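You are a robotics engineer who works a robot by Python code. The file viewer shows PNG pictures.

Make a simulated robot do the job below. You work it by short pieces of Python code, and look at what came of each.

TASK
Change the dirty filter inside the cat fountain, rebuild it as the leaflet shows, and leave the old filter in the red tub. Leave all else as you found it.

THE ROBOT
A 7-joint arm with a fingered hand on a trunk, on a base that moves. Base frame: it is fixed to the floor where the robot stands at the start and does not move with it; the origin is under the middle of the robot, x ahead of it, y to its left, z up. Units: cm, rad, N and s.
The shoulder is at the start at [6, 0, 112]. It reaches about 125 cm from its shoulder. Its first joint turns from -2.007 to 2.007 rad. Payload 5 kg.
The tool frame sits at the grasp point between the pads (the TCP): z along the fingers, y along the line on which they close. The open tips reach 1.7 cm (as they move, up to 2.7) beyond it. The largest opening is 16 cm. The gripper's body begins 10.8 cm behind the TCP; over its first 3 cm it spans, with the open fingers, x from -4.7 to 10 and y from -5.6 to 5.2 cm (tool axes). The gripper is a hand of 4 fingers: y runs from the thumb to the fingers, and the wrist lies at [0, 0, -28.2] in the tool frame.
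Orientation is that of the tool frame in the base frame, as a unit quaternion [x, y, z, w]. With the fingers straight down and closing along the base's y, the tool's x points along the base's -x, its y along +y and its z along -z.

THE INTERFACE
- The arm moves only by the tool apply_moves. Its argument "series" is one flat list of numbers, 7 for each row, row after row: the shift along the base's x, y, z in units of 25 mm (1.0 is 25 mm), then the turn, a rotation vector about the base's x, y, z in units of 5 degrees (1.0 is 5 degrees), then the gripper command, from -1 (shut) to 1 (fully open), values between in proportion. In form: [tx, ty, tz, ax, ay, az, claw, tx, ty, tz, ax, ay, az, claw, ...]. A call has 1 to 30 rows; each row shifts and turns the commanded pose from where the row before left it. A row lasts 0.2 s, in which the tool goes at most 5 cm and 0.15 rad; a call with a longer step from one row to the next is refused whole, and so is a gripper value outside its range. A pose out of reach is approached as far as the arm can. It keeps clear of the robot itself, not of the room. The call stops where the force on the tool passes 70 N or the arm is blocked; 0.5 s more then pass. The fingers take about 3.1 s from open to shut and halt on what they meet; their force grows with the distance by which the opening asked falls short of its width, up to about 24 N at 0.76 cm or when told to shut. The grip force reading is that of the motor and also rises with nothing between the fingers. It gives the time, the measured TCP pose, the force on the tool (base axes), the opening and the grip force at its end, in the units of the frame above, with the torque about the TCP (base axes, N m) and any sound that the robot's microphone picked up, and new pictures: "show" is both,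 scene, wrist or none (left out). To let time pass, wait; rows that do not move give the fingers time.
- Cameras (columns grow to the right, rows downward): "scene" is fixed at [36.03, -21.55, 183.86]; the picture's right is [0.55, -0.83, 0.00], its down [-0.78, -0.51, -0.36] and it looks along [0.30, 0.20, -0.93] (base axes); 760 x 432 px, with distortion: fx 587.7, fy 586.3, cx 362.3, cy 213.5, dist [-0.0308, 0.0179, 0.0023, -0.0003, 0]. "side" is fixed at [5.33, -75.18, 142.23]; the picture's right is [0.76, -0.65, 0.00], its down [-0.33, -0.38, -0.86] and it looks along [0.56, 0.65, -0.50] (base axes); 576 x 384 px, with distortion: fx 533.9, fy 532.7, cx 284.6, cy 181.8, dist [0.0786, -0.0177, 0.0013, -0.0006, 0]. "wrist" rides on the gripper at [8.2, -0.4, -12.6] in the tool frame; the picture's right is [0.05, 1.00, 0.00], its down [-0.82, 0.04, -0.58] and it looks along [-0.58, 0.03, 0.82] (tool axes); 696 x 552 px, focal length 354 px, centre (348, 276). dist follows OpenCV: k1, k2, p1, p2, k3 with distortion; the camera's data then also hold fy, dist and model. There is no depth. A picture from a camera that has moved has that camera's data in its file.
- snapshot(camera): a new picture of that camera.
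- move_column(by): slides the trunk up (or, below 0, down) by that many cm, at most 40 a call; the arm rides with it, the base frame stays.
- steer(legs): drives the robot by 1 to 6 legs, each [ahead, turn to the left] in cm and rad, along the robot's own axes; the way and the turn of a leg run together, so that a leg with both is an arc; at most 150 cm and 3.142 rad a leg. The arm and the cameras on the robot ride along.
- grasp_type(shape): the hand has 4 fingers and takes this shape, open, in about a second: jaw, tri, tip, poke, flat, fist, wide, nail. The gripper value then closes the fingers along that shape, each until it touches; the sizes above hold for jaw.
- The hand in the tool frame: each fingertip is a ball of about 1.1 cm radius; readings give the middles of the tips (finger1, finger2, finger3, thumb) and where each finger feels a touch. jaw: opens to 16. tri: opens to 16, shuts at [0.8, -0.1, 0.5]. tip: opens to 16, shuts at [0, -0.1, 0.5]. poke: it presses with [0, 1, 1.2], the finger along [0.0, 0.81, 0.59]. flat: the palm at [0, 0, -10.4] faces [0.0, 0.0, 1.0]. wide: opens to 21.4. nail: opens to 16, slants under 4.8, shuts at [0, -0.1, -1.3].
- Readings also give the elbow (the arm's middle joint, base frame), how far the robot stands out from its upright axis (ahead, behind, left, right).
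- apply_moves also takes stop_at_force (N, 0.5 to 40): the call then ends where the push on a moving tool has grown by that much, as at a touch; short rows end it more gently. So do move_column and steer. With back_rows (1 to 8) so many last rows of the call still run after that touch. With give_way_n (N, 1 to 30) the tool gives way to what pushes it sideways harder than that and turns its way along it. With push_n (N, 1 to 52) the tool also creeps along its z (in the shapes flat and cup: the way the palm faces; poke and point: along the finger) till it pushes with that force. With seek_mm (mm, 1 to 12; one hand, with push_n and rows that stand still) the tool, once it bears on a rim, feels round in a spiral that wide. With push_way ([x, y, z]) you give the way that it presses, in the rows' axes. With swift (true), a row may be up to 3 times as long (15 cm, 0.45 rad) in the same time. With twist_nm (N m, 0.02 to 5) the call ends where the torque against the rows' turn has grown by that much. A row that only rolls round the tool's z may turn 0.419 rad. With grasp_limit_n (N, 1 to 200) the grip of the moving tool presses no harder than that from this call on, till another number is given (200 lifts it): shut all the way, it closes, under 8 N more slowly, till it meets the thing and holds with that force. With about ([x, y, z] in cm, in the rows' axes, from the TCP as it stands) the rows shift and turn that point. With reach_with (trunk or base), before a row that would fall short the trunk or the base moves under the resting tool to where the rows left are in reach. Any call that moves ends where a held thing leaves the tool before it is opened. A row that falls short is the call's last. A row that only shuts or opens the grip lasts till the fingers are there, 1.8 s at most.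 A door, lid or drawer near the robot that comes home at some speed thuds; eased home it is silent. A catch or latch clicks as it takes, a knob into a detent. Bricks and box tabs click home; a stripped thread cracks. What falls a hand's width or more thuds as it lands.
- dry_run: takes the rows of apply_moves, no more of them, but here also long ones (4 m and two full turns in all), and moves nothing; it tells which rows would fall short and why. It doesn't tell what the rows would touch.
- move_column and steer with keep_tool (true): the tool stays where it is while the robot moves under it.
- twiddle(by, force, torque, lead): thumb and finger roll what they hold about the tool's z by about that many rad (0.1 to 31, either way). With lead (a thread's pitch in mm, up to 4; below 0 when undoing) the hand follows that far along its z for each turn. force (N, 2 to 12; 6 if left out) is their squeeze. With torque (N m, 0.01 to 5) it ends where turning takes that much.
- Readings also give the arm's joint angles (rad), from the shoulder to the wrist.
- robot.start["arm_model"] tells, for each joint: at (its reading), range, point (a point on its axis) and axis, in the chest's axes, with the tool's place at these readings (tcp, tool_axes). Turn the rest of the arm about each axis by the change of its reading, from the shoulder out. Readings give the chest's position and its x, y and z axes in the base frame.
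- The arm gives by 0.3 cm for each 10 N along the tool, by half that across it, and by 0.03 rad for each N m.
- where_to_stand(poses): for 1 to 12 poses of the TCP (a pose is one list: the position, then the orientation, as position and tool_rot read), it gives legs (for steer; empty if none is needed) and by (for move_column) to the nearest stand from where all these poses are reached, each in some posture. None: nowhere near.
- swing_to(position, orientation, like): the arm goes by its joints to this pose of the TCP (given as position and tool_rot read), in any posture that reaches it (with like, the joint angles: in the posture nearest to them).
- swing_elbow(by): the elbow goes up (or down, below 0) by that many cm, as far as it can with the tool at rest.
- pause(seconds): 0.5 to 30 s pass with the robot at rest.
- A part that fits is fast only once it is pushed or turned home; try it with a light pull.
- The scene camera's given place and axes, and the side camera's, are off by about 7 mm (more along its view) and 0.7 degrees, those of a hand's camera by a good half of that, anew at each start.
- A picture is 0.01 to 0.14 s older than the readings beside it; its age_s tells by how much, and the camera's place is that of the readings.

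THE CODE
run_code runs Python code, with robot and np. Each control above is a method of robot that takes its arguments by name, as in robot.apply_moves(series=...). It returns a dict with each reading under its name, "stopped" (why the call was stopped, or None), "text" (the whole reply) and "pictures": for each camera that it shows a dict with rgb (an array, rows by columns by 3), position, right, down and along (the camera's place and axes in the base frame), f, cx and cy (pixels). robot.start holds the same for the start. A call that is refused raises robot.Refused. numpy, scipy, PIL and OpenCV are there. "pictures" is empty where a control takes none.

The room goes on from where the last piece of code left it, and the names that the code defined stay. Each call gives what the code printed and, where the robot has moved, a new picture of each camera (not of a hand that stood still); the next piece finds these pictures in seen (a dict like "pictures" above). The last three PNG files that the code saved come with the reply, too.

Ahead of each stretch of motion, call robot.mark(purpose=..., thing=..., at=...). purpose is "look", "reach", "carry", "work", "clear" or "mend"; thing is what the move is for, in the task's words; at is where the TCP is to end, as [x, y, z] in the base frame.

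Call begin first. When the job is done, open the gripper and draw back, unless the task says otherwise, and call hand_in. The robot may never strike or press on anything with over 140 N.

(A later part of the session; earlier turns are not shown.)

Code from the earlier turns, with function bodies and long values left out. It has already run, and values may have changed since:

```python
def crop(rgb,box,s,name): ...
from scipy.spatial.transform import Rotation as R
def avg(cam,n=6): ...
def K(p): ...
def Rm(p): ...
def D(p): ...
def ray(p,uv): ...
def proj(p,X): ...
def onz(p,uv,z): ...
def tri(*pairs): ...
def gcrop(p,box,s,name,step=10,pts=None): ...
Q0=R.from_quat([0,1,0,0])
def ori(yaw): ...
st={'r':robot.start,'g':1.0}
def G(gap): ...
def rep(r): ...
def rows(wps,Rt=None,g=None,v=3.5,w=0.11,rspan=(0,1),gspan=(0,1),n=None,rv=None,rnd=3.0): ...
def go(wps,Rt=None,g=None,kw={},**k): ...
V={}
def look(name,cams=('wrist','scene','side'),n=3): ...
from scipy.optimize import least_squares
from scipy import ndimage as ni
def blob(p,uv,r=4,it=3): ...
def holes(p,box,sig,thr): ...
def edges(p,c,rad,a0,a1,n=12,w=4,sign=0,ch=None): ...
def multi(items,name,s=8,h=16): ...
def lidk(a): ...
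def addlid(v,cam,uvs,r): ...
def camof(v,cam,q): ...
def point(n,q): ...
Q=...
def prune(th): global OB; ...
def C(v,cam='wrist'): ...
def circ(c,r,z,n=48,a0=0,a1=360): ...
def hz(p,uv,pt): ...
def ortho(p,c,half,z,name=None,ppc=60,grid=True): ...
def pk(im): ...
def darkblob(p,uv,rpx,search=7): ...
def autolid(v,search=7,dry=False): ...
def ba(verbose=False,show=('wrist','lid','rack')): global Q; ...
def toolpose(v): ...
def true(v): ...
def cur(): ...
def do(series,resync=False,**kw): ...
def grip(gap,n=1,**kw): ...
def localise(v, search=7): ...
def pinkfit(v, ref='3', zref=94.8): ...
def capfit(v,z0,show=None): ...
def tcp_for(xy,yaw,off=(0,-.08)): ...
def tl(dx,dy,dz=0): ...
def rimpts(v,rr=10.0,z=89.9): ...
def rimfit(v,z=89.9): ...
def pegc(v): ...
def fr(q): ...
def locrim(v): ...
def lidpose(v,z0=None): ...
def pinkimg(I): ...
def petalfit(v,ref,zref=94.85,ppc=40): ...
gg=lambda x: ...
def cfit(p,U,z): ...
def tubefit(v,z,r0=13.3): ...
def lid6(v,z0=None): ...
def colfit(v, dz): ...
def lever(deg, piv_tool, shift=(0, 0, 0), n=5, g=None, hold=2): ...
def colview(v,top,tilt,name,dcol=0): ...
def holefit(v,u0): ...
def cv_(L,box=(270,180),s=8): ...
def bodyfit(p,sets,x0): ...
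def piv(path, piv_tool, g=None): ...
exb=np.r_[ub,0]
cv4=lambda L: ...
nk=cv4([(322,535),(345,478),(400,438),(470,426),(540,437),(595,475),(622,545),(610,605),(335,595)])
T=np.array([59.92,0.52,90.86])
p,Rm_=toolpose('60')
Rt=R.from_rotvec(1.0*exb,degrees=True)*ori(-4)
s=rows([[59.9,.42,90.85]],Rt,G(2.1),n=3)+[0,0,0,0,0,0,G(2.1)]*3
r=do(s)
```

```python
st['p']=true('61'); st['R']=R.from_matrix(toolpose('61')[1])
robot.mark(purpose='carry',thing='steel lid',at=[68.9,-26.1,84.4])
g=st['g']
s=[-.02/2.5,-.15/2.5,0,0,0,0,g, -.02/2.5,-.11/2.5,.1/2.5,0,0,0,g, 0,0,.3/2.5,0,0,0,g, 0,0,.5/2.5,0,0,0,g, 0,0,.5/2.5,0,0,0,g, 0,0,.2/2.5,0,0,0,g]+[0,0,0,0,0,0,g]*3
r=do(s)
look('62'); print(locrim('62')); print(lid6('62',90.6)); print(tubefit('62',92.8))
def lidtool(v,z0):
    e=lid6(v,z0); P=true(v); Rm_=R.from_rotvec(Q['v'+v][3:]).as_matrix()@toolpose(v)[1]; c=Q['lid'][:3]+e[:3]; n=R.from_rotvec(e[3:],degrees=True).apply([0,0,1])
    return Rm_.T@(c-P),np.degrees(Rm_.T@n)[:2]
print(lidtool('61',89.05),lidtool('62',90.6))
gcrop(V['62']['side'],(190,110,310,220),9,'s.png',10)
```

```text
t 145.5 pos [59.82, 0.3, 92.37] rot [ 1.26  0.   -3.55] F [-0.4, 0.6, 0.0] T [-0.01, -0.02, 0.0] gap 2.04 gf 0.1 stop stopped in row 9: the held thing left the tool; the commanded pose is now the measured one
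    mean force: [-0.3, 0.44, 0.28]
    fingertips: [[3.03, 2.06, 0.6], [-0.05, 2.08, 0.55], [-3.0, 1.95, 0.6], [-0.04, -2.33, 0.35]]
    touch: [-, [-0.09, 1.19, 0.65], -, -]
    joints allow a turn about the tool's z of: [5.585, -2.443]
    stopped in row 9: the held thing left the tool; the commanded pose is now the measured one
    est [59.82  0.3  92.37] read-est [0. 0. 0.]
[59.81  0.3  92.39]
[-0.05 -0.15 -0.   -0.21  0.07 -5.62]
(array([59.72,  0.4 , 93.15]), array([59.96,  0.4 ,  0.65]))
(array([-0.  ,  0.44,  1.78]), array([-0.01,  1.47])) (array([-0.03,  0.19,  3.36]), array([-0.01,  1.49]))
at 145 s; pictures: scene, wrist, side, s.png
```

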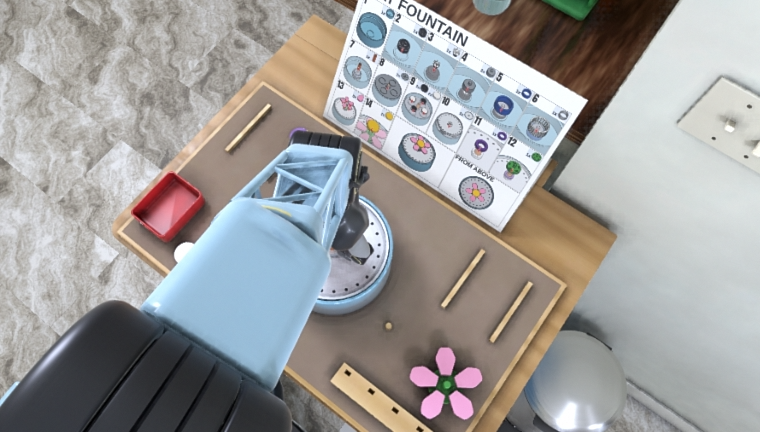

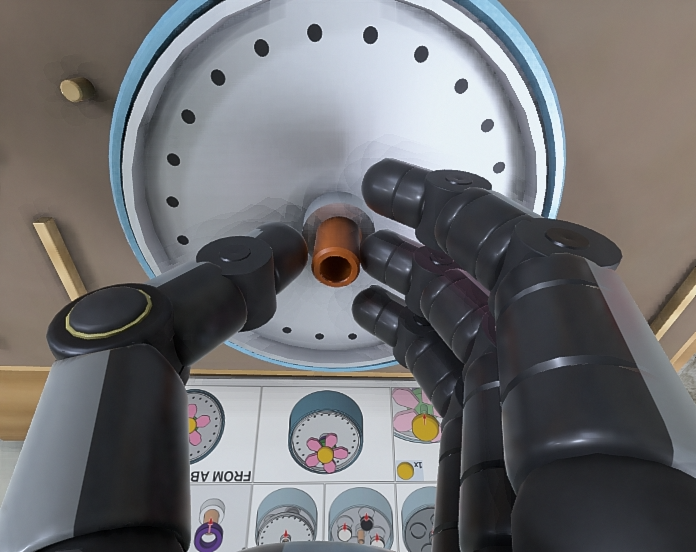

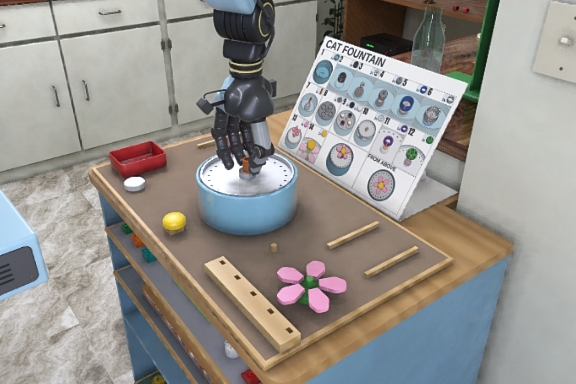

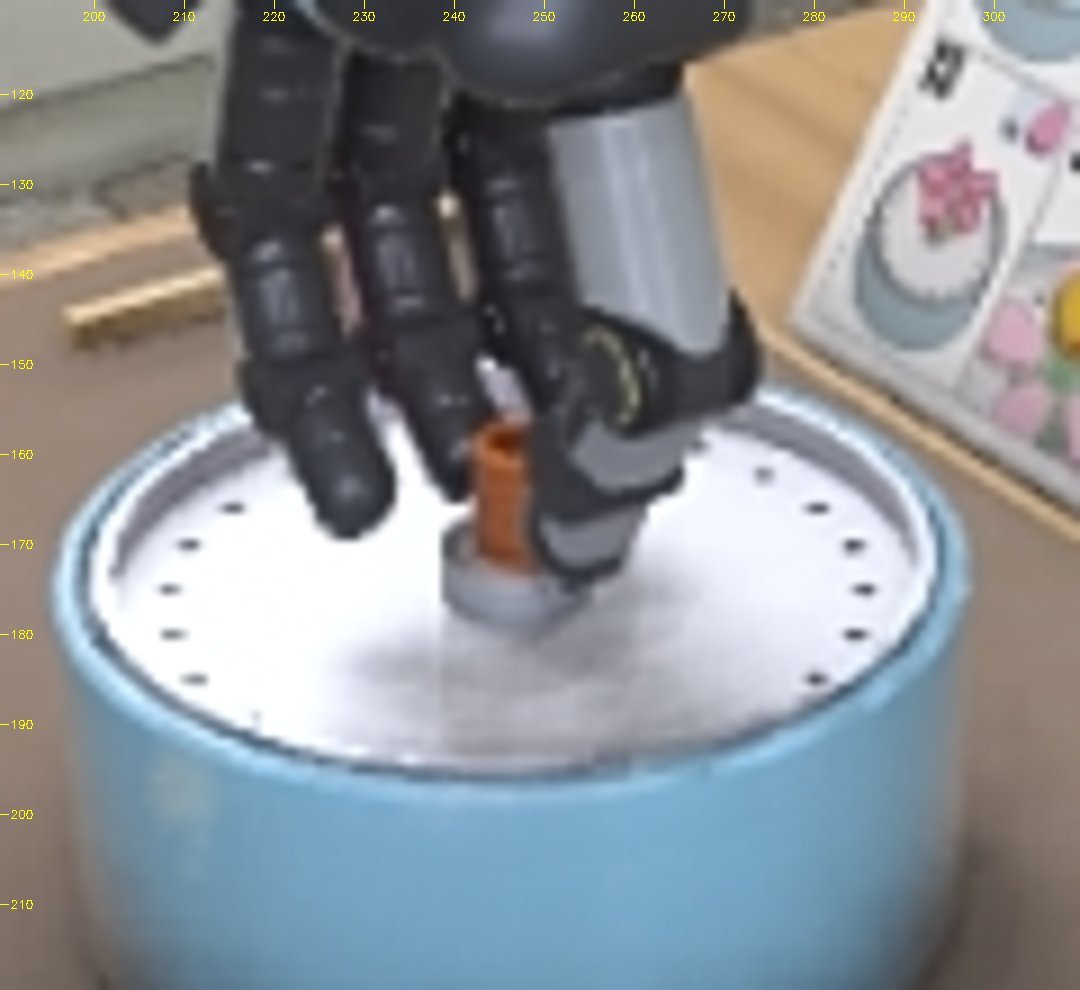

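```python
for k,v in V.items():
    r=v.get('r')
    if r is None or 'touch' not in r: continue
    print(k,r['t'],r.get('shape'),r['position'],'gap',r['finger_gap'],'gf',r['grasp_force'],'F',r.get('mean force'),'\n    ',r['fingertips'],'\n    ',r['touch'])
gcrop(V['62']['wrist'],(220,130,480,340),4,'w.png',20)
gcrop(V['57']['side'],(225,148,270,185),22,'s.png',5)
```

```text
[None, [0.03, 0.39, -0.19], None, [0.01, -0.79, -0.25]]
22 49.0 nail [59.91, 0.73, 95.57] gap 0.12 gf 23.7 F None 
     [[3.0, 9.54, 0.47], [-0.03, 1.16, -1.09], [-3.01, 9.54, 0.38], [0.01, -1.54, -1.37]] 
     [None, [0.02, 0.36, -0.21], None, [0.0, -0.8, -0.23]]
23 52.3 nail [60.19, 0.93, 95.04] gap 0.13 gf 23.3 F None 
     [[3.0, 9.54, 0.47], [-0.03, 1.16, -1.09], [-3.01, 9.54, 0.38], [0.01, -1.54, -1.37]] 
     [None, [-0.01, 0.37, -0.19], None, [-0.07, -0.85, -0.29]]
24 55.0 nail [60.05, 0.91, 94.99] gap 0.27 gf 23.5 F [-0.45, -0.21, 11.62] 
     [[3.0, 9.54, 0.47], [-0.04, 1.15, -1.21], [-3.01, 9.54, 0.38], [0.01, -1.54, -1.37]] 
     [None, [0.08, 0.39, -0.23], None, [-0.01, -0.83, -0.24]]
25 56.5 nail [60.02, 0.93, 94.79] gap 0.46 gf 24.0 F [-0.34, -0.23, 21.16] 
     [[3.0, 9.54, 0.47], [-0.02, 1.1, -1.32], [-3.01, 9.54, 0.38], [0.04, -1.46, -1.47]] 
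     [None, [0.03, 0.41, -0.2], None, [-0.03, -0.67, -0.47]]
26 58.4 nail [59.95, 0.86, 95.12] gap 0.23 gf 24.1 F [0.06, 0.0, -0.69] 
     [[3.0, 9.54, 0.47], [0.02, 1.05, -1.2], [-3.01, 9.54, 0.38], [0.01, -1.43, -1.3]] 
     [None, [0.0, 0.42, -0.22], None, [0.02, -0.73, -0.42]]
27 59.9 nail [60.08, 0.92, 95.29] gap 0.23 gf 24.0 F [-0.02, -0.02, -0.84] 
     [[3.0, 9.54, 0.47], [0.02, 1.05, -1.2], [-3.01, 9.54, 0.38], [0.01, -1.43, -1.3]] 
     [None, [-0.12, 0.35, -0.2], None, [0.03, -0.73, -0.32]]
28 62.1 nail [60.23, 1.38, 95.2] gap 0.18 gf 23.9 F [-0.29, -0.99, -0.26] 
     [[3.0, 9.54, 0.47], [0.03, 1.05, -1.12], [-3.01, 9.54, 0.38], [0.01, -1.43, -1.3]] 
     [None, [-0.07, 0.4, -0.15], None, [0.05, -0.65, -0.28]]
29 63.4 nail [60.2, 1.5, 95.2] gap 0.17 gf 24.2 F None 
     [[3.0, 9.54, 0.47], [0.03, 1.05, -1.12], [-3.01, 9.54, 0.38], [0.01, -1.43, -1.3]] 
     [None, [0.04, 0.41, -0.31], None, [0.02, -0.65, -0.33]]
30 65.2 nail [60.34, 1.65, 95.53] gap 0.14 gf 23.7 F [-0.82, -1.75, -0.96] 
     [[3.0, 9.54, 0.47], [0.03, 1.05, -1.12], [-3.01, 9.54, 0.38], [0.01, -1.43, -1.3]] 
     [None, [-0.03, 0.36, -0.2], None, [-0.02, -0.75, -0.28]]
31 67.3 nail [60.08, 0.96, 98.16] gap 0.11 gf 24.4 F None 
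     [[3.0, 9.54, 0.47], [0.03, 1.05, -1.12], [-3.01, 9.54, 0.38], [0.01, -1.43, -1.3]] 
     [None, [0.03, 0.37, -0.21], None, [-0.01, -0.81, -0.28]]
32 72.7 nail [51.64, -26.86, 84.13] gap 0.15 gf 24.0 F None 
     [[3.0, 9.54, 0.47], [-0.06, 1.01, -1.13], [-3.01, 9.54, 0.38], [-0.01, -1.63, -1.38]] 
     [None, [0.08, 0.41, -0.13], None, [-0.02, -0.79, -0.33]]
35 81.6 nail [59.97, 0.87, 90.54] gap 2.86 gf 16.6 F [-0.03, 0.02, 1.3] 
     [[2.97, 10.23, 0.13], [0.01, 2.52, -1.19], [-3.02, 10.28, 0.03], [-0.02, -2.83, -1.38]] 
     [None, [0.28, 1.81, -0.4], None, [-0.36, -1.91, -0.37]]
36 83.2 nail [59.98, 0.53, 90.68] gap 2.85 gf 14.0 F [-0.11, 0.22, 2.46] 
     [[2.96, 9.55, 0.44], [0.01, 2.52, -1.19], [-2.96, 9.55, 0.55], [-0.04, -2.71, -1.4]] 
     [None, [0.32, 1.79, -0.37], None, [-0.26, -1.93, -0.45]]
37 84.6 nail [59.94, 0.35, 90.82] gap 2.84 gf 13.7 F [1.13, 2.67, 0.8] 
     [[2.96, 9.55, 0.44], [0.0, 2.5, -1.01], [-2.96, 9.55, 0.55], [-0.04, -2.71, -1.4]] 
     [None, [0.27, 1.79, -0.28], None, [-0.34, -1.76, -0.4]]
38 85.9 nail [59.79, 0.31, 91.25] gap 2.79 gf 10.9 F [1.15, 4.41, -3.26] 
     [[2.96, 9.55, 0.44], [0.0, 2.5, -1.01], [-2.96, 9.55, 0.55], [-0.04, -2.71, -1.4]] 
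     [None, [0.13, 1.85, -0.17], None, [-0.21, -1.84, -0.23]]
39 87.3 nail [59.78, 0.32, 91.77] gap 2.58 gf 23.8 F [0.78, 1.8, -3.01] 
     [[2.96, 9.55, 0.44], [0.0, 2.5, -1.01], [-2.95, 9.46, 0.41], [0.05, -2.57, -1.44]] 
     [None, [0.13, 1.85, -0.06], None, [-0.09, -1.81, -0.17]]
40 88.8 nail [60.01, 0.64, 91.74] gap 2.51 gf 24.1 F None 
     [[2.96, 9.55, 0.44], [0.0, 2.5, -1.01], [-2.95, 9.46, 0.41], [0.01, -2.61, -1.26]] 
     [None, [0.04, 1.9, -0.05], None, [-0.02, -1.82, -0.16]]
41 91.2 nail [60.18, 0.7, 91.31] gap 2.61 gf 24.0 F [1.19, -0.38, 8.71] 
     [[2.96, 9.55, 0.44], [0.01, 2.5, -0.95], [-2.95, 9.46, 0.41], [-0.06, -2.58, -1.42]] 
     [None, [0.1, 1.9, -0.14], None, [-0.09, -1.66, -0.13]]
42 93.3 nail [60.08, 0.43, 91.28] gap 2.52 gf 24.2 F None 
     [[2.96, 9.55, 0.44], [0.01, 2.5, -0.95], [-2.95, 9.46, 0.41], [-0.06, -2.58, -1.42]] 
     [None, [0.12, 1.96, -0.14], None, [-0.09, -1.78, -0.14]]
43 94.3 nail [60.09, 0.42, 91.29] gap 2.45 gf 24.1 F [-0.31, -0.69, -1.42] 
     [[2.99, 9.51, 0.58], [0.0, 2.4, -1.15], [-2.95, 9.46, 0.41], [-0.04, -2.64, -1.33]] 
     [None, [0.07, 1.84, -0.03], None, [-0.04, -1.93, -0.12]]
44 95.1 nail [59.89, 0.83, 91.77] gap 2.38 gf 23.7 F [-0.76, -0.71, -3.81] 
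     [[2.99, 9.51, 0.58], [-0.02, 2.46, -0.96], [-2.95, 9.46, 0.41], [-0.04, -2.64, -1.33]] 
     [None, [0.06, 1.84, 0.06], None, [-0.1, -1.9, -0.09]]
45 96.6 nail [59.9, 0.83, 91.77] gap 2.39 gf 24.4 F [-0.14, -0.09, -3.22] 
     [[2.99, 9.51, 0.58], [-0.02, 2.46, -0.96], [-2.95, 9.46, 0.41], [-0.04, -2.64, -1.33]] 
     [None, [0.01, 1.83, 0.02], None, [-0.07, -1.9, -0.13]]
46 97.5 nail [59.95, 0.7, 91.48] gap 2.38 gf 24.1 F None 
     [[2.99, 9.51, 0.58], [-0.02, 2.46, -0.96], [-2.95, 9.46, 0.41], [-0.04, -2.64, -1.33]] 
     [None, [0.05, 1.76, -0.01], None, [-0.11, -1.93, -0.06]]
47 99.3 nail [60.02, 0.7, 90.86] gap 2.49 gf 24.0 F [-0.33, -0.7, 1.55] 
     [[2.99, 9.51, 0.58], [-0.02, 2.46, -0.96], [-2.95, 9.46, 0.41], [-0.04, -2.64, -1.33]] 
     [None, [0.06, 1.85, 0.01], None, [-0.11, -1.94, -0.23]]
50 113.8 jaw [59.89, 0.91, 91.42] gap 3.25 gf 3.2 F [-1.19, -1.42, 1.31] 
     [[2.97, 2.64, 0.57], [0.04, 2.93, 0.61], [-2.99, 2.42, 0.61], [0.06, -2.84, 0.4]] 
     [None, [0.13, 1.98, 0.61], None, [0.02, -1.73, 0.63]]
51 115.8 jaw [59.88, 0.6, 91.51] gap 2.43 gf 18.3 F [-0.63, -2.03, 0.71] 
     [[2.98, 1.41, 0.26], [0.02, 3.07, 0.75], [-3.02, 1.32, 0.3], [-0.01, -2.36, 0.27]] 
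     [None, [0.03, 2.45, 0.73], None, [0.02, -1.3, 0.38]]
52 117.5 jaw [59.67, 0.52, 91.52] gap 2.45 gf 18.0 F [0.0, 1.61, 1.81] 
     [[2.98, 1.6, 0.4], [0.02, 3.07, 0.75], [-2.97, 1.41, 0.38], [-0.01, -2.36, 0.27]] 
     [[3.73, 1.23, 1.55], [0.02, 2.41, 0.7], None, [-0.01, -1.31, 0.4]]
53 120.0 jaw [59.62, 0.51, 91.75] gap 2.44 gf 17.6 F [-0.59, -0.12, 0.23] 
     [[3.01, 1.48, 0.35], [0.02, 3.07, 0.75], [-2.97, 1.41, 0.38], [0.01, -2.28, 0.38]] 
     [[3.67, 1.23, 1.47], [-0.02, 2.32, 0.72], None, [0.02, -1.4, 0.47]]
54 121.8 jaw [59.42, 0.62, 92.1] gap 2.47 gf 18.1 F [-0.26, 0.37, 2.08] 
     [[3.02, 1.76, 0.37], [0.02, 3.07, 0.75], [-2.97, 1.41, 0.38], [0.01, -2.28, 0.38]] 
     [[3.7, 1.51, 1.69], [0.03, 2.3, 0.73], None, [-0.04, -1.27, 0.39]]
55 125.2 jaw [59.58, 0.51, 94.6] gap 2.4 gf 15.4 F None 
     [[3.04, 1.63, 0.32], [0.02, 3.07, 0.75], [-2.97, 1.41, 0.38], [0.01, -2.28, 0.38]] 
     [None, [-0.01, 2.28, 0.7], None, [0.05, -1.32, 0.46]]
56 128.3 jaw [76.33, 19.61, 85.15] gap 2.71 gf 0.1 F None 
     [[3.08, 1.72, 0.44], [0.03, 3.27, 0.71], [-3.0, 1.62, 0.37], [0.02, -2.62, 0.33]] 
     [None, [0.04, 2.27, 0.69], None, [-0.01, -1.39, 0.48]]
57 130.4 jaw [76.3, 19.73, 83.39] gap 2.78 gf 0.3 F [0.12, 0.61, 0.0] 
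     [[3.08, 1.72, 0.44], [0.03, 3.27, 0.71], [-3.0, 1.62, 0.37], [-0.07, -2.46, 0.39]] 
     [None, [0.0, 2.25, 0.69], None, [0.07, -1.24, 0.41]]
59 138.8 jaw [59.96, 0.39, 90.98] gap 2.29 gf 23.5 F [-0.51, -2.41, 1.96] 
     [[3.0, 1.21, 0.34], [0.02, 3.0, 0.71], [-3.01, 1.12, 0.29], [0.0, -2.0, 0.26]] 
     [None, [-0.17, 2.18, 0.78], None, [0.06, -1.22, 0.78]]
60 141.7 jaw [60.0, 0.48, 90.79] gap 3.77 gf 0.0 F [-0.27, -0.16, 2.46] 
     [[2.98, 2.92, 0.52], [-0.06, 3.01, 0.6], [-2.99, 2.84, 0.61], [0.0, -3.19, 0.39]] 
     [None, [0.0, 2.34, 1.0], None, [0.1, -3.49, 1.89]]
61 143.4 jaw [59.92, 0.46, 90.76] gap 2.38 gf 14.6 F [-0.56, -2.61, 1.71] 
     [[2.99, 1.25, 0.24], [0.07, 2.9, 0.67], [-2.94, 1.26, 0.36], [-0.02, -2.2, 0.22]] 
     [None, [-0.17, 2.23, 0.72], None, [0.06, -1.14, 0.59]]
62 145.5 jaw [59.82, 0.3, 92.37] gap 2.04 gf 0.1 F [-0.3, 0.44, 0.28] 
     [[3.03, 2.06, 0.6], [-0.05, 2.08, 0.55], [-3.0, 1.95, 0.6], [-0.04, -2.33, 0.35]] 
     [None, [-0.09, 1.19, 0.65], None, None]
at 145 s; pictures: w.png, s.png
```

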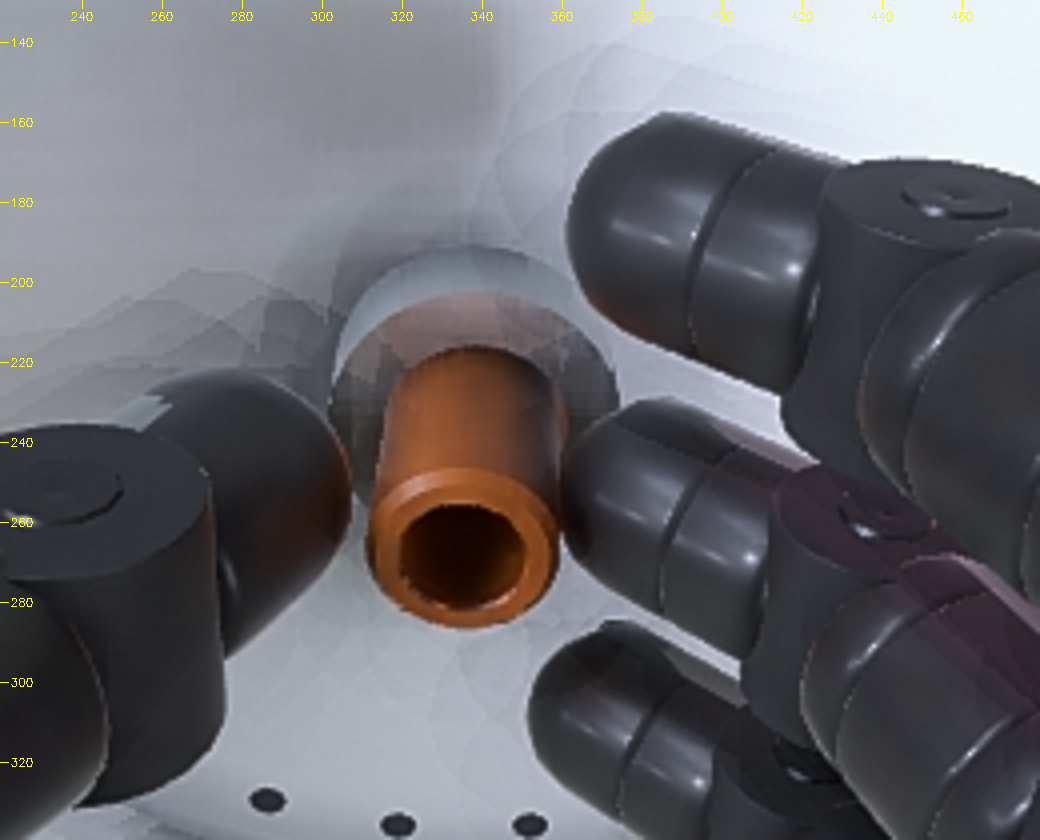

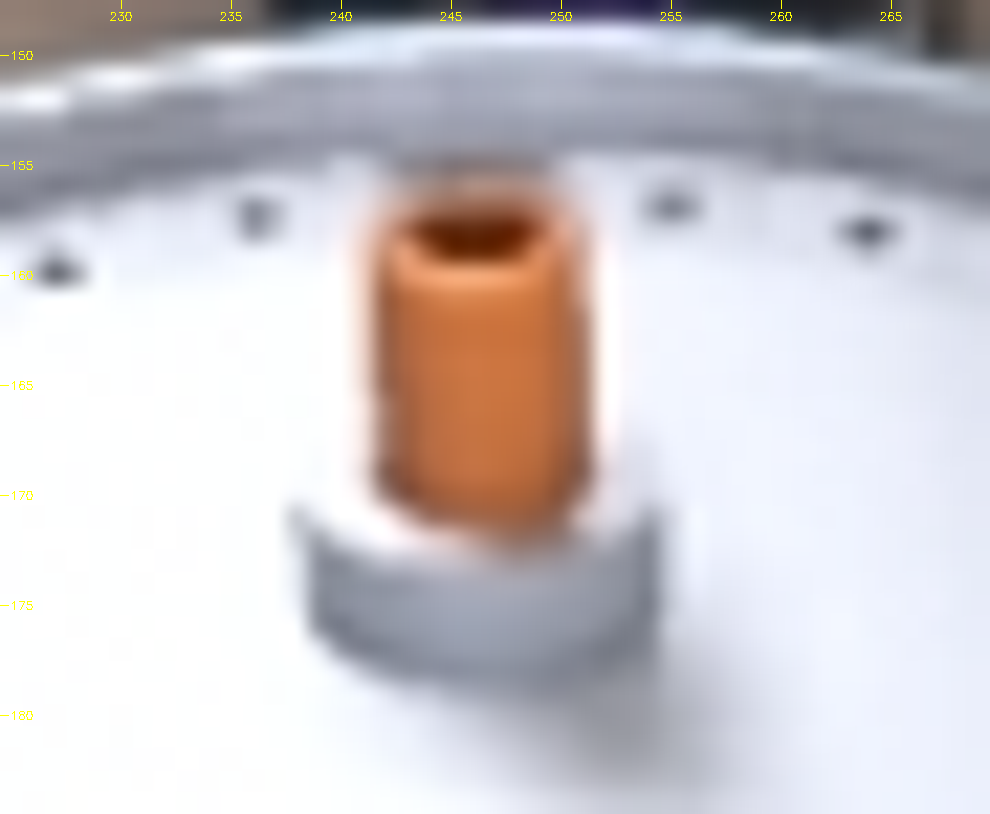

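```python
st['p']=true('62'); st['R']=R.from_matrix(toolpose('62')[1])
robot.mark(purpose='mend',thing='steel lid',at=[59.87,.47,90.85])
Rt=R.from_rotvec(1.0*exb,degrees=True)*ori(-4)
s=[0,0,0,0,0,0,G(3.0),0,0,0,0,0,0,G(3.9)]; st['g']=G(3.9)
s+=rows([[59.87,.47,90.87]],Rt,None,n=5)+[0,0,0,0,0,0,G(3.9)]*2
r=do(s)
r=do([0,0,0,0,0,0,-1]*2,grasp_limit_n=4)
look('63'); print(locrim('63')); print(lid6('63')); print(lidtool('63',89.05)); print(tubefit('63',92.8))
gcrop(V['63']['wrist'],(220,130,480,340),4,'w.png',20)
```

```text
t 148.2 pos [60.05, 0.64, 90.93] rot [ 1.49  0.   -4.13] F [-0.2, -0.2, 0.2] T [-0.01, 0.03, 0.01] gap 3.86 gf 0.0 stop None
    mean force: [-0.01, 0.01, 0.39]
    fingertips: [[3.01, 2.96, 0.62], [-0.02, 2.94, 0.69], [-2.96, 3.05, 0.67], [-0.01, -3.22, 0.4]]
    touch: [-, -, -, [0.04, -3.64, 1.87]]
    joints allow a turn about the tool's z of: [5.585, -2.443]
    est [59.87  0.47 90.87] read-est [0.18 0.17 0.06]
t 149.5 pos [60.06, 0.65, 90.93] rot [ 1.49  0.   -4.13] F [0.6, 1.4, 0.3] T [0.03, 0.01, 0.0] gap 2.45 gf 0.0 stop None
    mean force: [-0.03, 0.3, 0.46]
    fingertips: [[3.06, 1.59, 0.55], [-0.06, 2.65, 0.68], [-2.98, 1.19, 0.58], [0.03, -2.86, 0.42]]
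    touch: [-, [-0.05, 1.73, 0.65], -, -]
    joints allow a turn about the tool's z of: [5.585, -2.443]
    est [59.87  0.47 90.87] read-est [0.19 0.18 0.06]
[59.97  0.56 90.89]
[-0.05 -0.14 -0.   -0.08  0.12 -5.91]
(array([ 0.12, -0.04,  1.86]), array([-0.  ,  1.51]))
(array([59.86,  0.6 , 92.85]), array([59.9 ,  0.6 ,  0.64]))
at 150 s; pictures: scene, wrist, side, w.png
```

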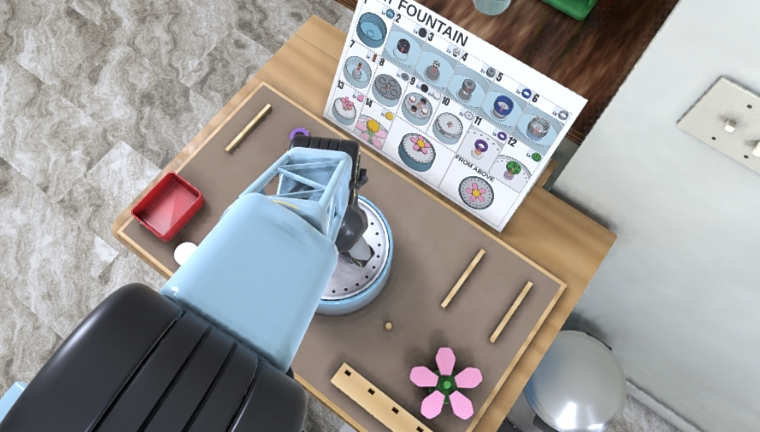

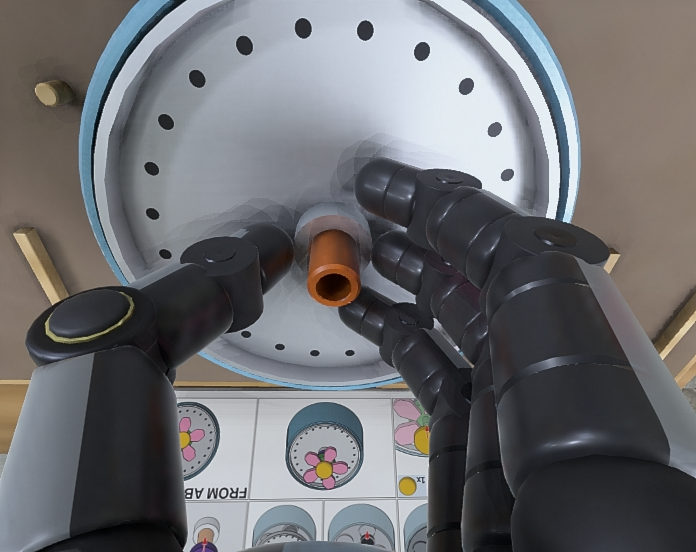

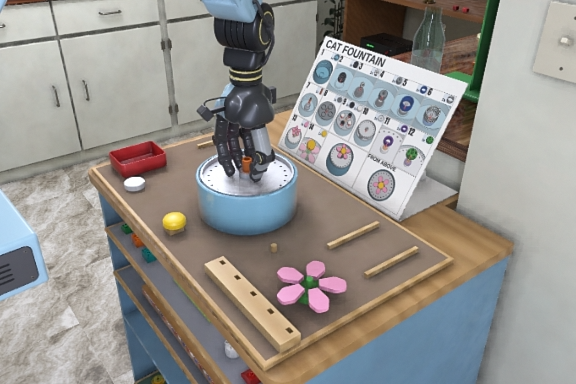

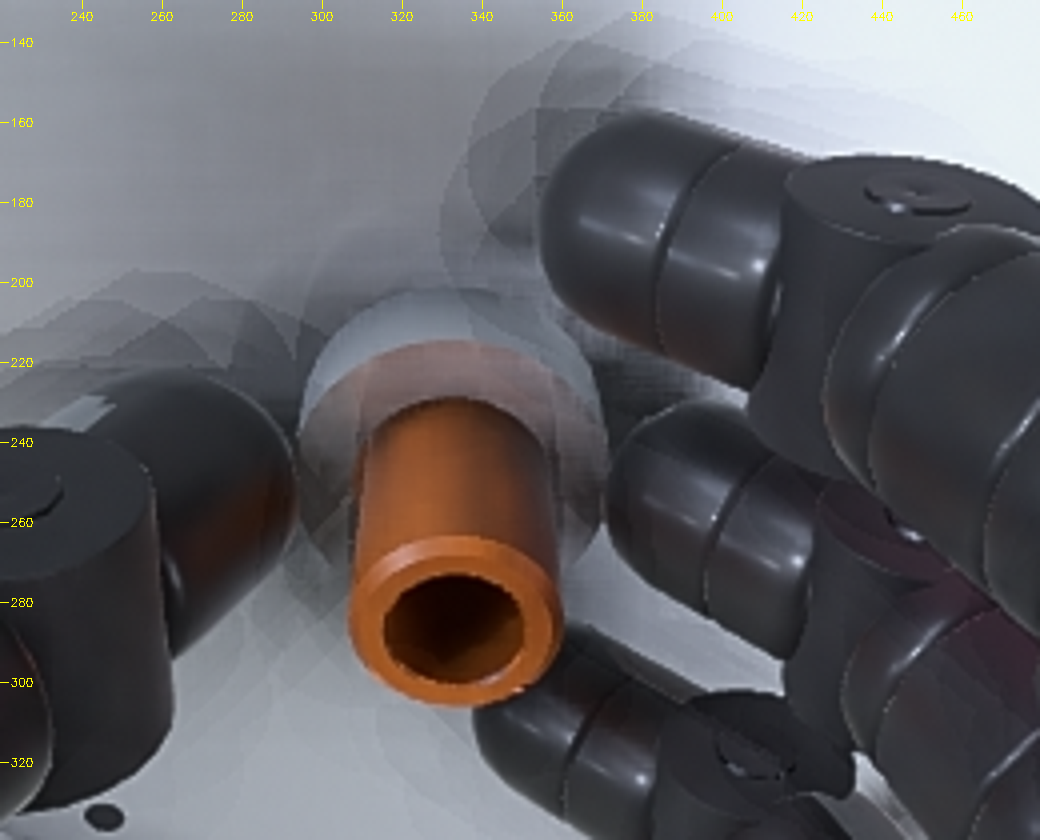

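```python
st['p']=true('63'); st['R']=R.from_matrix(toolpose('63')[1])
r=do([-.1/2.5,0,-.03/2.5,0,0,0,-1]+[0,0,0,0,0,0,-1]*4)
look('64'); print(locrim('64')); print(lid6('64')); print(lidtool('64',89.05))
gcrop(V['64']['wrist'],(220,130,480,340),4,'w.png',20)
```

```text
t 151.0 pos [59.84, 0.53, 90.8] rot [ 1.49  0.   -4.13] F [-0.1, 1.1, 0.4] T [0.0, 0.01, 0.03] gap 1.98 gf 3.0 stop None
    mean force: [0.48, 0.59, 0.08]
    fingertips: [[3.01, 0.89, 0.66], [0.02, 2.57, 0.71], [-2.97, 0.66, 0.59], [0.04, -2.8, 0.34]]
    touch: [-, [-0.17, 1.7, 0.76], -, [0.16, -1.61, 0.61]]
    joints allow a turn about the tool's z of: [5.585, -2.443]
    est [59.87  0.56 90.86] read-est [-0.03 -0.03 -0.06]
[59.85  0.51 90.88]
[-0.06 -0.15 -0.01 -0.1   0.11 -5.85]
(array([ 0.01, -0.  ,  1.85]), array([0.01, 1.46]))
at 151 s; pictures: scene, wrist, side, w.png
```

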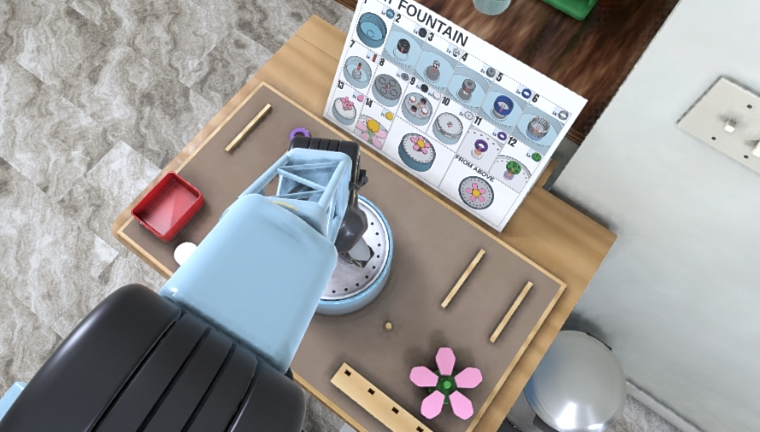

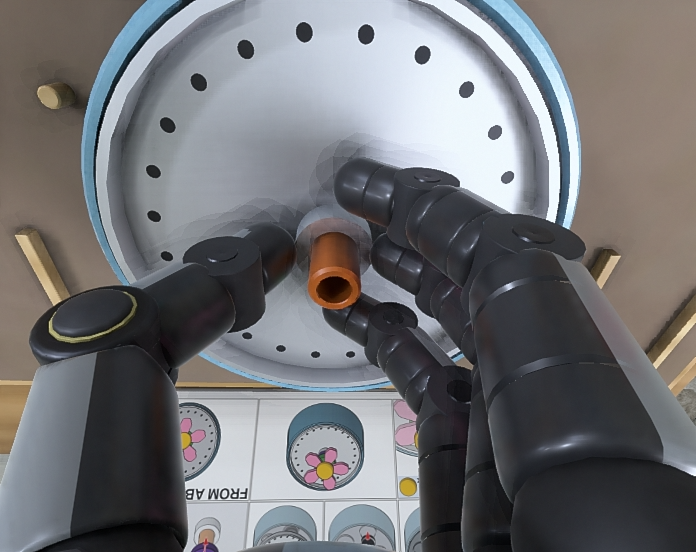

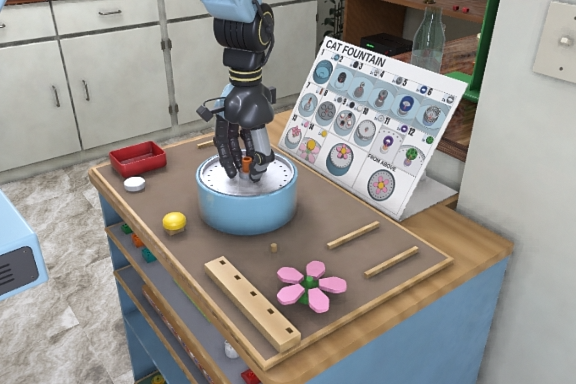

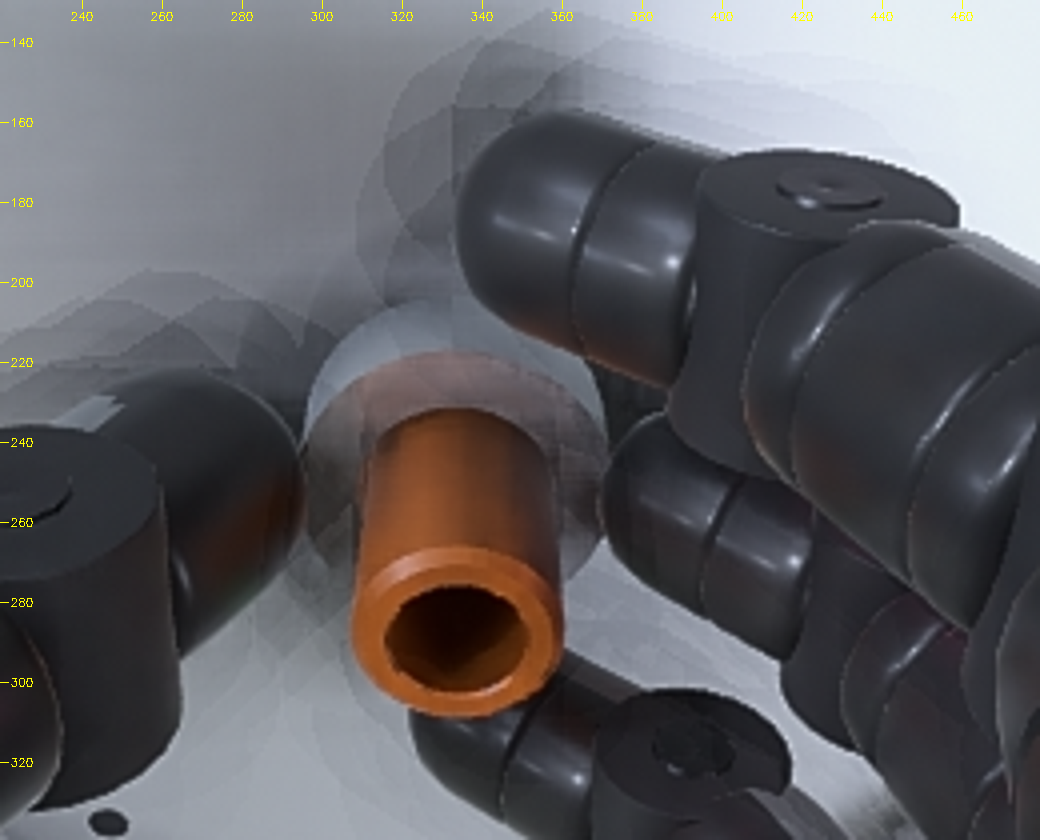

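```python
st['p']=true('64'); st['R']=R.from_matrix(toolpose('64')[1])
robot.mark(purpose='carry',thing='steel lid',at=[68.9,-25.6,84.2])
r=do([.03/2.5,.08/2.5,.25/2.5,0,0,0,-1, .03/2.5,.08/2.5,.4/2.5,0,0,0,-1, 0,0,.2/2.5,0,0,0,-1])
look('65',cams=('wrist',),n=1)
if not r['stopped']:
    r=do([0,0,0,0,0,0,-1]*5); look('66',cams=('wrist',),n=1)
for v in ('65','66'):
    if v in V: print(v,V[v]['r']['t'],locrim(v),lid6(v,89.8),lidtool(v,89.8))
```

```text
t 152.3 pos [59.9, 0.62, 91.76] rot [ 1.49  0.   -4.13] F [0.3, 0.3, 1.3] T [-0.01, 0.03, 0.01] gap 1.52 gf 4.4 stop stopped in row 3: the held thing left the tool; the commanded pose is now the measured one
    fingertips: [[2.93, 0.77, 0.58], [0.03, 2.13, 0.56], [-3.04, 0.51, 0.57], [0.0, -2.37, 0.25]]
    joints allow a turn about the tool's z of: [5.585, -2.443]
    stopped in row 3: the held thing left the tool; the commanded pose is now the measured one
    est [59.9   0.62 91.76] read-est [0. 0. 0.]
65 152.3 [59.84  0.59 91.71] [ 0.32  0.29  0.05 -9.67  9.92 -1.7 ] (array([-0.35,  0.36,  2.64]), array([-9.18, 11.51]))
at 153 s; pictures: scene, wrist, side
```

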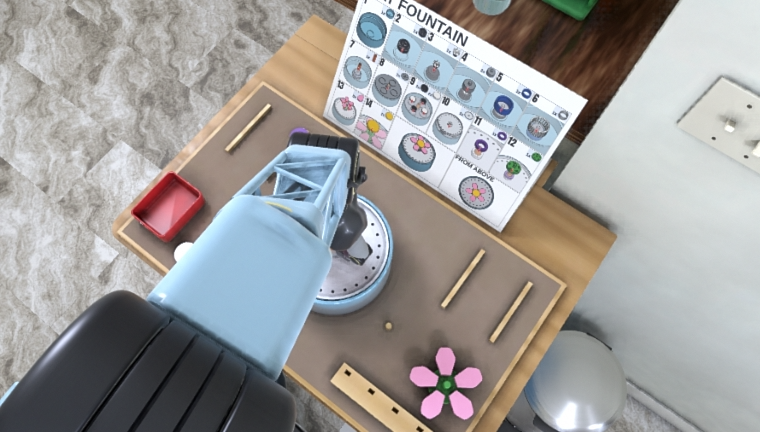

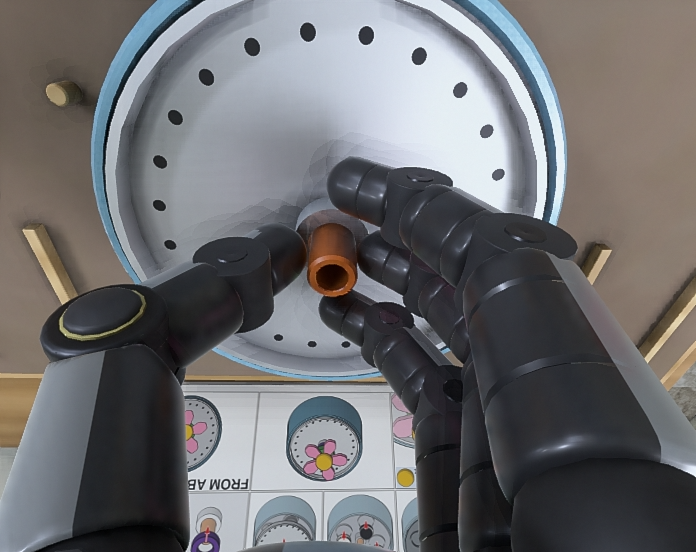

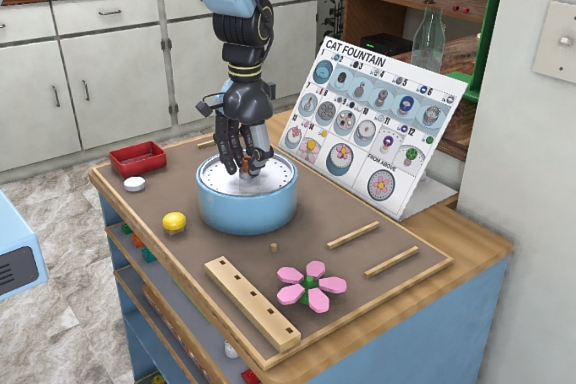

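```python
for k,v in V.items():
    r=v.get('r')
    if r is None or 'fingertips' not in r: continue
    try: kk=int(k)
    except: kk=-1
    if kk>49 or 22<kk<32 or 37<kk<46: continue
    e=(R.from_quat(r['tool_rot'])*Q0.inv()).as_rotvec(degrees=True)
    print(k,r['t'],r.get('shape'),r['position'],np.round(e,1),'gap',r['finger_gap'],'gf',r['grasp_force'],'F',r.get('mean force'),'\n    ',r['fingertips'],r.get('touch'))
look('66'); print(locrim('66'),lid6('66'),tubefit('66',92.8)); print(V['66']['r']['t'])
```

```text
0 0.0 jaw [48.93, -52.89, 99.76] [0. 0. 0.] gap 16.01 gf 0.1 F None 
     [[3.07, 8.96, 0.67], [0.05, 9.02, 0.66], [-2.99, 9.0, 0.68], [-0.06, -9.3, 0.33]] None
1 3.6 tip [47.97, -26.06, 106.98] [-0.1  0.   0. ] gap 7.22 gf 0.2 F None 
     [[3.07, 12.13, -1.21], [0.02, 4.52, 0.57], [-2.95, 12.1, -1.23], [-0.04, -5.02, 0.55]] None
2 6.3 tip [58.45, -0.7, 103.61] [0. 0. 0.] gap 6.6 gf 0.0 F None 
     [[3.02, 12.5, -1.52], [0.04, 4.44, 0.63], [-3.0, 12.55, -1.56], [0.03, -4.64, 0.41]] None
3 7.6 tip [59.76, 0.81, 98.33] [0.  0.1 0. ] gap 5.32 gf 0.1 F None 
     [[2.97, 12.4, -1.32], [-0.03, 3.66, 0.7], [-3.05, 12.42, -1.35], [0.0, -3.96, 0.38]] None
4 9.3 tip [59.95, 0.81, 96.77] [0. 0. 0.] gap 5.39 gf 0.0 F None 
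     [[3.05, 12.53, -1.54], [0.05, 3.77, 0.61], [-3.06, 12.57, -1.5], [0.0, -3.96, 0.38]] [None, [-0.14, 3.65, 1.89], None, [0.08, -4.48, 1.9]]
5 10.9 tip [60.04, 0.75, 96.75] [0. 0. 0.] gap 3.94 gf 5.2 F [-0.21, 0.86, 2.88] 
     [[3.09, 11.2, -0.52], [-0.04, 2.86, 0.6], [-2.98, 11.34, -0.44], [-0.05, -3.07, 0.41]] [None, [-0.07, 2.11, 0.95], None, [0.15, -2.25, 1.0]]
6 12.2 tip [59.92, 0.82, 97.43] [0. 0. 0.] gap 3.1 gf 5.1 F None 
     [[2.98, 11.27, -0.45], [0.02, 2.27, 0.46], [-3.03, 11.3, -0.67], [0.0, -2.68, 0.31]] [None, [-0.08, 1.8, 1.43], None, [0.11, -1.91, 1.12]]
7 17.3 nail [60.05, 0.58, 98.68] [0. 0. 0.] gap 4.81 gf 0.1 F [0.04, 0.1, 0.16] 
     [[3.06, 12.53, -1.51], [-0.08, 3.32, -1.21], [-2.98, 11.78, -1.04], [-0.05, -3.7, -1.26]] None
8 19.9 nail [59.97, 0.75, 94.76] [0.1 0.  0. ] gap 4.85 gf 0.1 F None 
     [[3.06, 12.53, -1.51], [-0.08, 3.32, -1.21], [-2.98, 12.07, -1.22], [0.06, -3.63, -1.43]] [None, [0.0, 2.74, -0.17], None, None]
9 21.6 nail [59.94, 0.84, 94.79] [-0.1  0.   0. ] gap 3.64 gf 24.3 F [-0.37, 0.21, 0.38] 
     [[3.04, 10.53, -0.14], [-0.02, 2.81, -1.33], [-3.0, 10.84, -0.24], [0.03, -3.05, -1.52]] [None, [0.0, 2.1, -1.07], None, [0.08, -2.18, -1.03]]
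10 22.4 nail [59.98, 0.75, 95.2] [-0.1  0.   0. ] gap 3.57 gf 23.6 F None 
     [[2.94, 9.5, 0.41], [0.02, 2.82, -1.15], [-2.99, 9.61, 0.37], [0.03, -3.05, -1.52]] [None, [-0.06, 2.22, -0.97], None, [0.1, -2.12, -0.85]]
11 24.4 nail [59.99, 0.75, 95.19] [-0.1  0.   0. ] gap 3.57 gf 24.1 F [-0.13, -0.39, -1.36] 
     [[2.94, 9.5, 0.41], [0.02, 2.82, -1.15], [-2.99, 9.61, 0.37], [0.03, -3.05, -1.52]] [None, [0.04, 2.22, -1.0], None, [0.11, -2.29, -0.94]]
12 25.6 nail [59.85, 1.0, 95.51] [0. 0. 0.] gap 3.35 gf 24.1 F None 
     [[2.94, 9.5, 0.41], [0.02, 2.82, -1.15], [-3.06, 9.53, 0.42], [0.05, -2.93, -1.27]] [None, [-0.27, 2.09, -0.28], None, [0.24, -2.09, -0.14]]
13 27.3 nail [59.74, 0.82, 98.24] [0. 0. 0.] gap 3.34 gf 24.0 F None 
     [[2.94, 9.5, 0.41], [0.02, 2.82, -1.15], [-3.06, 9.53, 0.42], [0.05, -2.93, -1.27]] [None, [-0.29, 2.22, -0.26], None, [0.21, -2.16, -0.22]]
14 30.3 nail [44.17, 4.13, 84.5] [  0.2   0.1 -20. ] gap 3.34 gf 24.2 F None 
     [[2.94, 9.5, 0.41], [0.02, 2.82, -1.15], [-3.06, 9.53, 0.42], [0.05, -2.93, -1.27]] [None, [-0.27, 2.1, -0.31], None, [0.23, -2.15, -0.18]]
15 32.0 nail [44.31, 3.99, 82.88] [  0.2   0.2 -20. ] gap 3.33 gf 8.6 F None 
     [[2.99, 9.35, 0.48], [-0.02, 2.86, -1.14], [-3.06, 9.53, 0.42], [0.06, -2.95, -1.42]] [None, [-0.21, 2.22, -0.4], None, [0.19, -2.11, -0.29]]
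16 36.4 nail [59.87, 0.79, 97.49] [  0.1   0.2 -20.1] gap 2.75 gf 0.0 F None 
     [[3.01, 12.55, -1.57], [-0.09, 2.37, -1.23], [-3.0, 12.33, -1.49], [0.02, -2.75, -1.38]] None
17 38.6 nail [59.99, 1.0, 94.76] [  0.1   0.1 -20.1] gap 1.72 gf 0.0 F None 
     [[3.0, 12.23, -1.24], [-0.06, 1.91, -1.18], [-2.92, 12.52, -1.52], [0.02, -2.06, -1.51]] None
18 40.3 nail [59.96, 0.81, 94.68] [  0.3   0.1 -20. ] gap 0.64 gf 7.3 F [0.1, 0.57, 0.64] 
     [[3.03, 10.98, -0.2], [0.04, 1.31, -1.16], [-2.98, 10.78, -0.27], [-0.05, -1.7, -1.4]] [None, [-0.02, 0.54, -0.87], None, [0.07, -0.72, -0.98]]
19 42.1 nail [60.02, 0.86, 94.57] [  0.2   0.2 -20.1] gap 0.7 gf 6.7 F None 
     [[3.0, 9.54, 0.47], [0.04, 1.31, -1.16], [-2.97, 9.57, 0.48], [0.04, -1.63, -1.5]] [None, [0.04, 0.52, -0.94], None, [-0.03, -0.68, -1.01]]
20 43.9 nail [59.92, 0.77, 94.91] [  0.2   0.2 -20. ] gap 0.37 gf 23.5 F [-0.15, 0.57, -0.97] 
     [[3.0, 9.54, 0.47], [-0.02, 1.14, -1.1], [-3.01, 9.54, 0.38], [0.01, -1.55, -1.42]] [None, [-0.01, 0.53, -0.63], None, [0.06, -0.69, -0.69]]
22 49.0 nail [59.91, 0.73, 95.57] [  0.2   0.2 -20. ] gap 0.12 gf 23.7 F None 
     [[3.0, 9.54, 0.47], [-0.03, 1.16, -1.09], [-3.01, 9.54, 0.38], [0.01, -1.54, -1.37]] [None, [0.02, 0.36, -0.21], None, [0.0, -0.8, -0.23]]
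32 72.7 nail [51.64, -26.86, 84.13] [  0.    0.1 -15.5] gap 0.15 gf 24.0 F None 
     [[3.0, 9.54, 0.47], [-0.06, 1.01, -1.13], [-3.01, 9.54, 0.38], [-0.01, -1.63, -1.38]] [None, [0.08, 0.41, -0.13], None, [-0.02, -0.79, -0.33]]
33 77.7 nail [59.75, 0.79, 94.3] [  0.    0.1 -15.5] gap 4.01 gf 0.0 F None 
     [[3.07, 12.43, -1.45], [-0.06, 3.21, -1.13], [-3.02, 12.6, -1.48], [0.0, -3.37, -1.4]] None
34 79.9 nail [59.92, 0.93, 90.57] [  0.    0.1 -15.5] gap 4.01 gf 0.1 F None 
     [[3.07, 12.43, -1.45], [-0.06, 3.21, -1.13], [-3.02, 12.6, -1.48], [0.0, -3.37, -1.4]] None
35 81.6 nail [59.97, 0.87, 90.54] [  0.    0.1 -15.5] gap 2.86 gf 16.6 F [-0.03, 0.02, 1.3] 
     [[2.97, 10.23, 0.13], [0.01, 2.52, -1.19], [-3.02, 10.28, 0.03], [-0.02, -2.83, -1.38]] [None, [0.28, 1.81, -0.4], None, [-0.36, -1.91, -0.37]]
36 83.2 nail [59.98, 0.53, 90.68] [  5.2  -0.8 -15.5] gap 2.85 gf 14.0 F [-0.11, 0.22, 2.46] 
     [[2.96, 9.55, 0.44], [0.01, 2.52, -1.19], [-2.96, 9.55, 0.55], [-0.04, -2.71, -1.4]] [None, [0.32, 1.79, -0.37], None, [-0.26, -1.93, -0.45]]
37 84.6 nail [59.94, 0.35, 90.82] [  6.7  -1.  -15.5] gap 2.84 gf 13.7 F [1.13, 2.67, 0.8] 
     [[2.96, 9.55, 0.44], [0.0, 2.5, -1.01], [-2.96, 9.55, 0.55], [-0.04, -2.71, -1.4]] [None, [0.27, 1.79, -0.28], None, [-0.34, -1.76, -0.4]]
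46 97.5 nail [59.95, 0.7, 91.48] [  1.7  -0.5 -15.4] gap 2.38 gf 24.1 F None 
     [[2.99, 9.51, 0.58], [-0.02, 2.46, -0.96], [-2.95, 9.46, 0.41], [-0.04, -2.64, -1.33]] [None, [0.05, 1.76, -0.01], None, [-0.11, -1.93, -0.06]]
47 99.3 nail [60.02, 0.7, 90.86] [  4.1  -0.7 -15.3] gap 2.49 gf 24.0 F [-0.33, -0.7, 1.55] 
     [[2.99, 9.51, 0.58], [-0.02, 2.46, -0.96], [-2.95, 9.46, 0.41], [-0.04, -2.64, -1.33]] [None, [0.06, 1.85, 0.01], None, [-0.11, -1.94, -0.23]]
48 106.8 tip [59.99, 0.97, 93.46] [  1.   -0.2 -15.4] gap 4.62 gf 0.1 F [-0.05, 0.04, -0.02] 
     [[2.98, 12.35, -1.5], [0.05, 3.17, 0.6], [-3.05, 12.14, -1.25], [0.02, -3.54, 0.43]] None
49 111.4 jaw [59.93, 0.85, 91.59] [  0.8  -6.8 -15.4] gap 4.97 gf 0.0 F None 
     [[3.07, 3.46, 0.54], [-0.01, 3.51, 0.61], [-3.0, 3.51, 0.58], [0.01, -3.72, 0.37]] None
Traceback (most recent call last):
  File "code92", line 10, in <module>
    look('66'); print(locrim('66'),lid6('66'),tubefit('66',92.8)); print(V['66']['r']['t'])
                                   ~~~~^^^^^^
  File "code62", line 3, in lid6
    p=C(v); ob=[]; l=Q['lid']; e,_=lidpose(v,z0)
                                   ~~~~~~~^^^^^^
  File "code38", line 19, in lidpose
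    s=least_squares(f,np.r_[l[:3],l[4]],loss='soft_l1',f_scale=.4); return (s.x-np.r_[l[:3],l[4]])*[1,1,1,57.3],len(ob)
  File "code38", line 18, in f
    def f(q): return np.concatenate([proj(p,point(('lid',k),{'lid':np.r_[q[:3],l[3],q[3]]}))[0]-b for k,b in ob])
                     ~~~~~~~~~~~~~~^^^^^^^^^^^^^^^^^^^^^^^^^^^^^^^^^^^^^^^^^^^^^^^^^^^^^^^^^^^^^^^^^^^^^^^^^^^^^^
ValueError: need at least one array to concatenate
at 153 s; pictures: none, as the robot has not moved
```

```python
def holes(p,cx,cy,z,rad=7.8):
    # dark blobs near the ring of holes
    g=p['rgb'].astype(float).mean(2); bg=ni.median_filter(g,size=31); m=(g<bg*.55)&(bg>70); lab,n=ni.label(m); out=[]
    for i,sl in enumerate(ni.find_objects(lab)):
        mm=lab[sl]==i+1; a=mm.sum()
        if a<8 or a>700 or sl[0].start==0 or sl[1].start==0: continue
        yy,xx=np.nonzero(mm); u=np.array([xx.mean()+sl[1].start,yy.mean()+sl[0].start])
        if a<.6*mm.size: continue
        X_=onz(p,u,z)
        if abs(np.hypot(X_[0]-cx,X_[1]-cy)-rad)<1.2: out.append((u,np.arctan2(X_[1]-cy,X_[0]-cx)))
    return out
def lidfit(v,c):
    p=C(v); H=holes(p,*c); ang=np.array([h[1] for h in H]); U=np.array([h[0] for h in H]); d=np.pi/12
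    a0=np.angle(np.exp(24j*ang).sum())/24; k=np.round((ang-a0)/d)
    def f(q):
        a=q[5]+k*d; B=np.c_[Q['lid'][3]*np.cos(a),Q['lid'][3]*np.sin(a),0*a]
        return (proj(p,q[:3]+R.from_rotvec([q[3],q[4],0],degrees=True).apply(B))-U).ravel()
    s=least_squares(f,np.r_[c,0,0,a0],loss='soft_l1',f_scale=.3)
    return s.x[:3],s.x[3:5],round(float(np.degrees(s.x[5])),1),len(H),round(float(np.median(np.abs(s.fun))),2)
for v in ('64','66'): print(v,locrim(v),lidfit(v,[59.9,.7,89.05]))
print(tubefit('66',92.8))
gcrop(V['53']['side'],(255,140,305,200),18,'s.png',10)
gcrop(V['53']['wrist'],(40,0,200,240),5,'w.png',20)
```

```text
64 [59.85  0.51 90.88] (array([59.84,  0.56, 89.03]), array([-0.09,  0.08]), 4.9, 16, 0.06)
66 [59.84  0.61 91.72] (array([59.85,  0.57, 89.03]), array([-0.09,  0.07]), 3.7, 15, 0.05)
(array([59.88,  0.58, 92.85]), array([59.91,  0.57,  0.64]))
at 153 s; pictures: s.png, w.png
```

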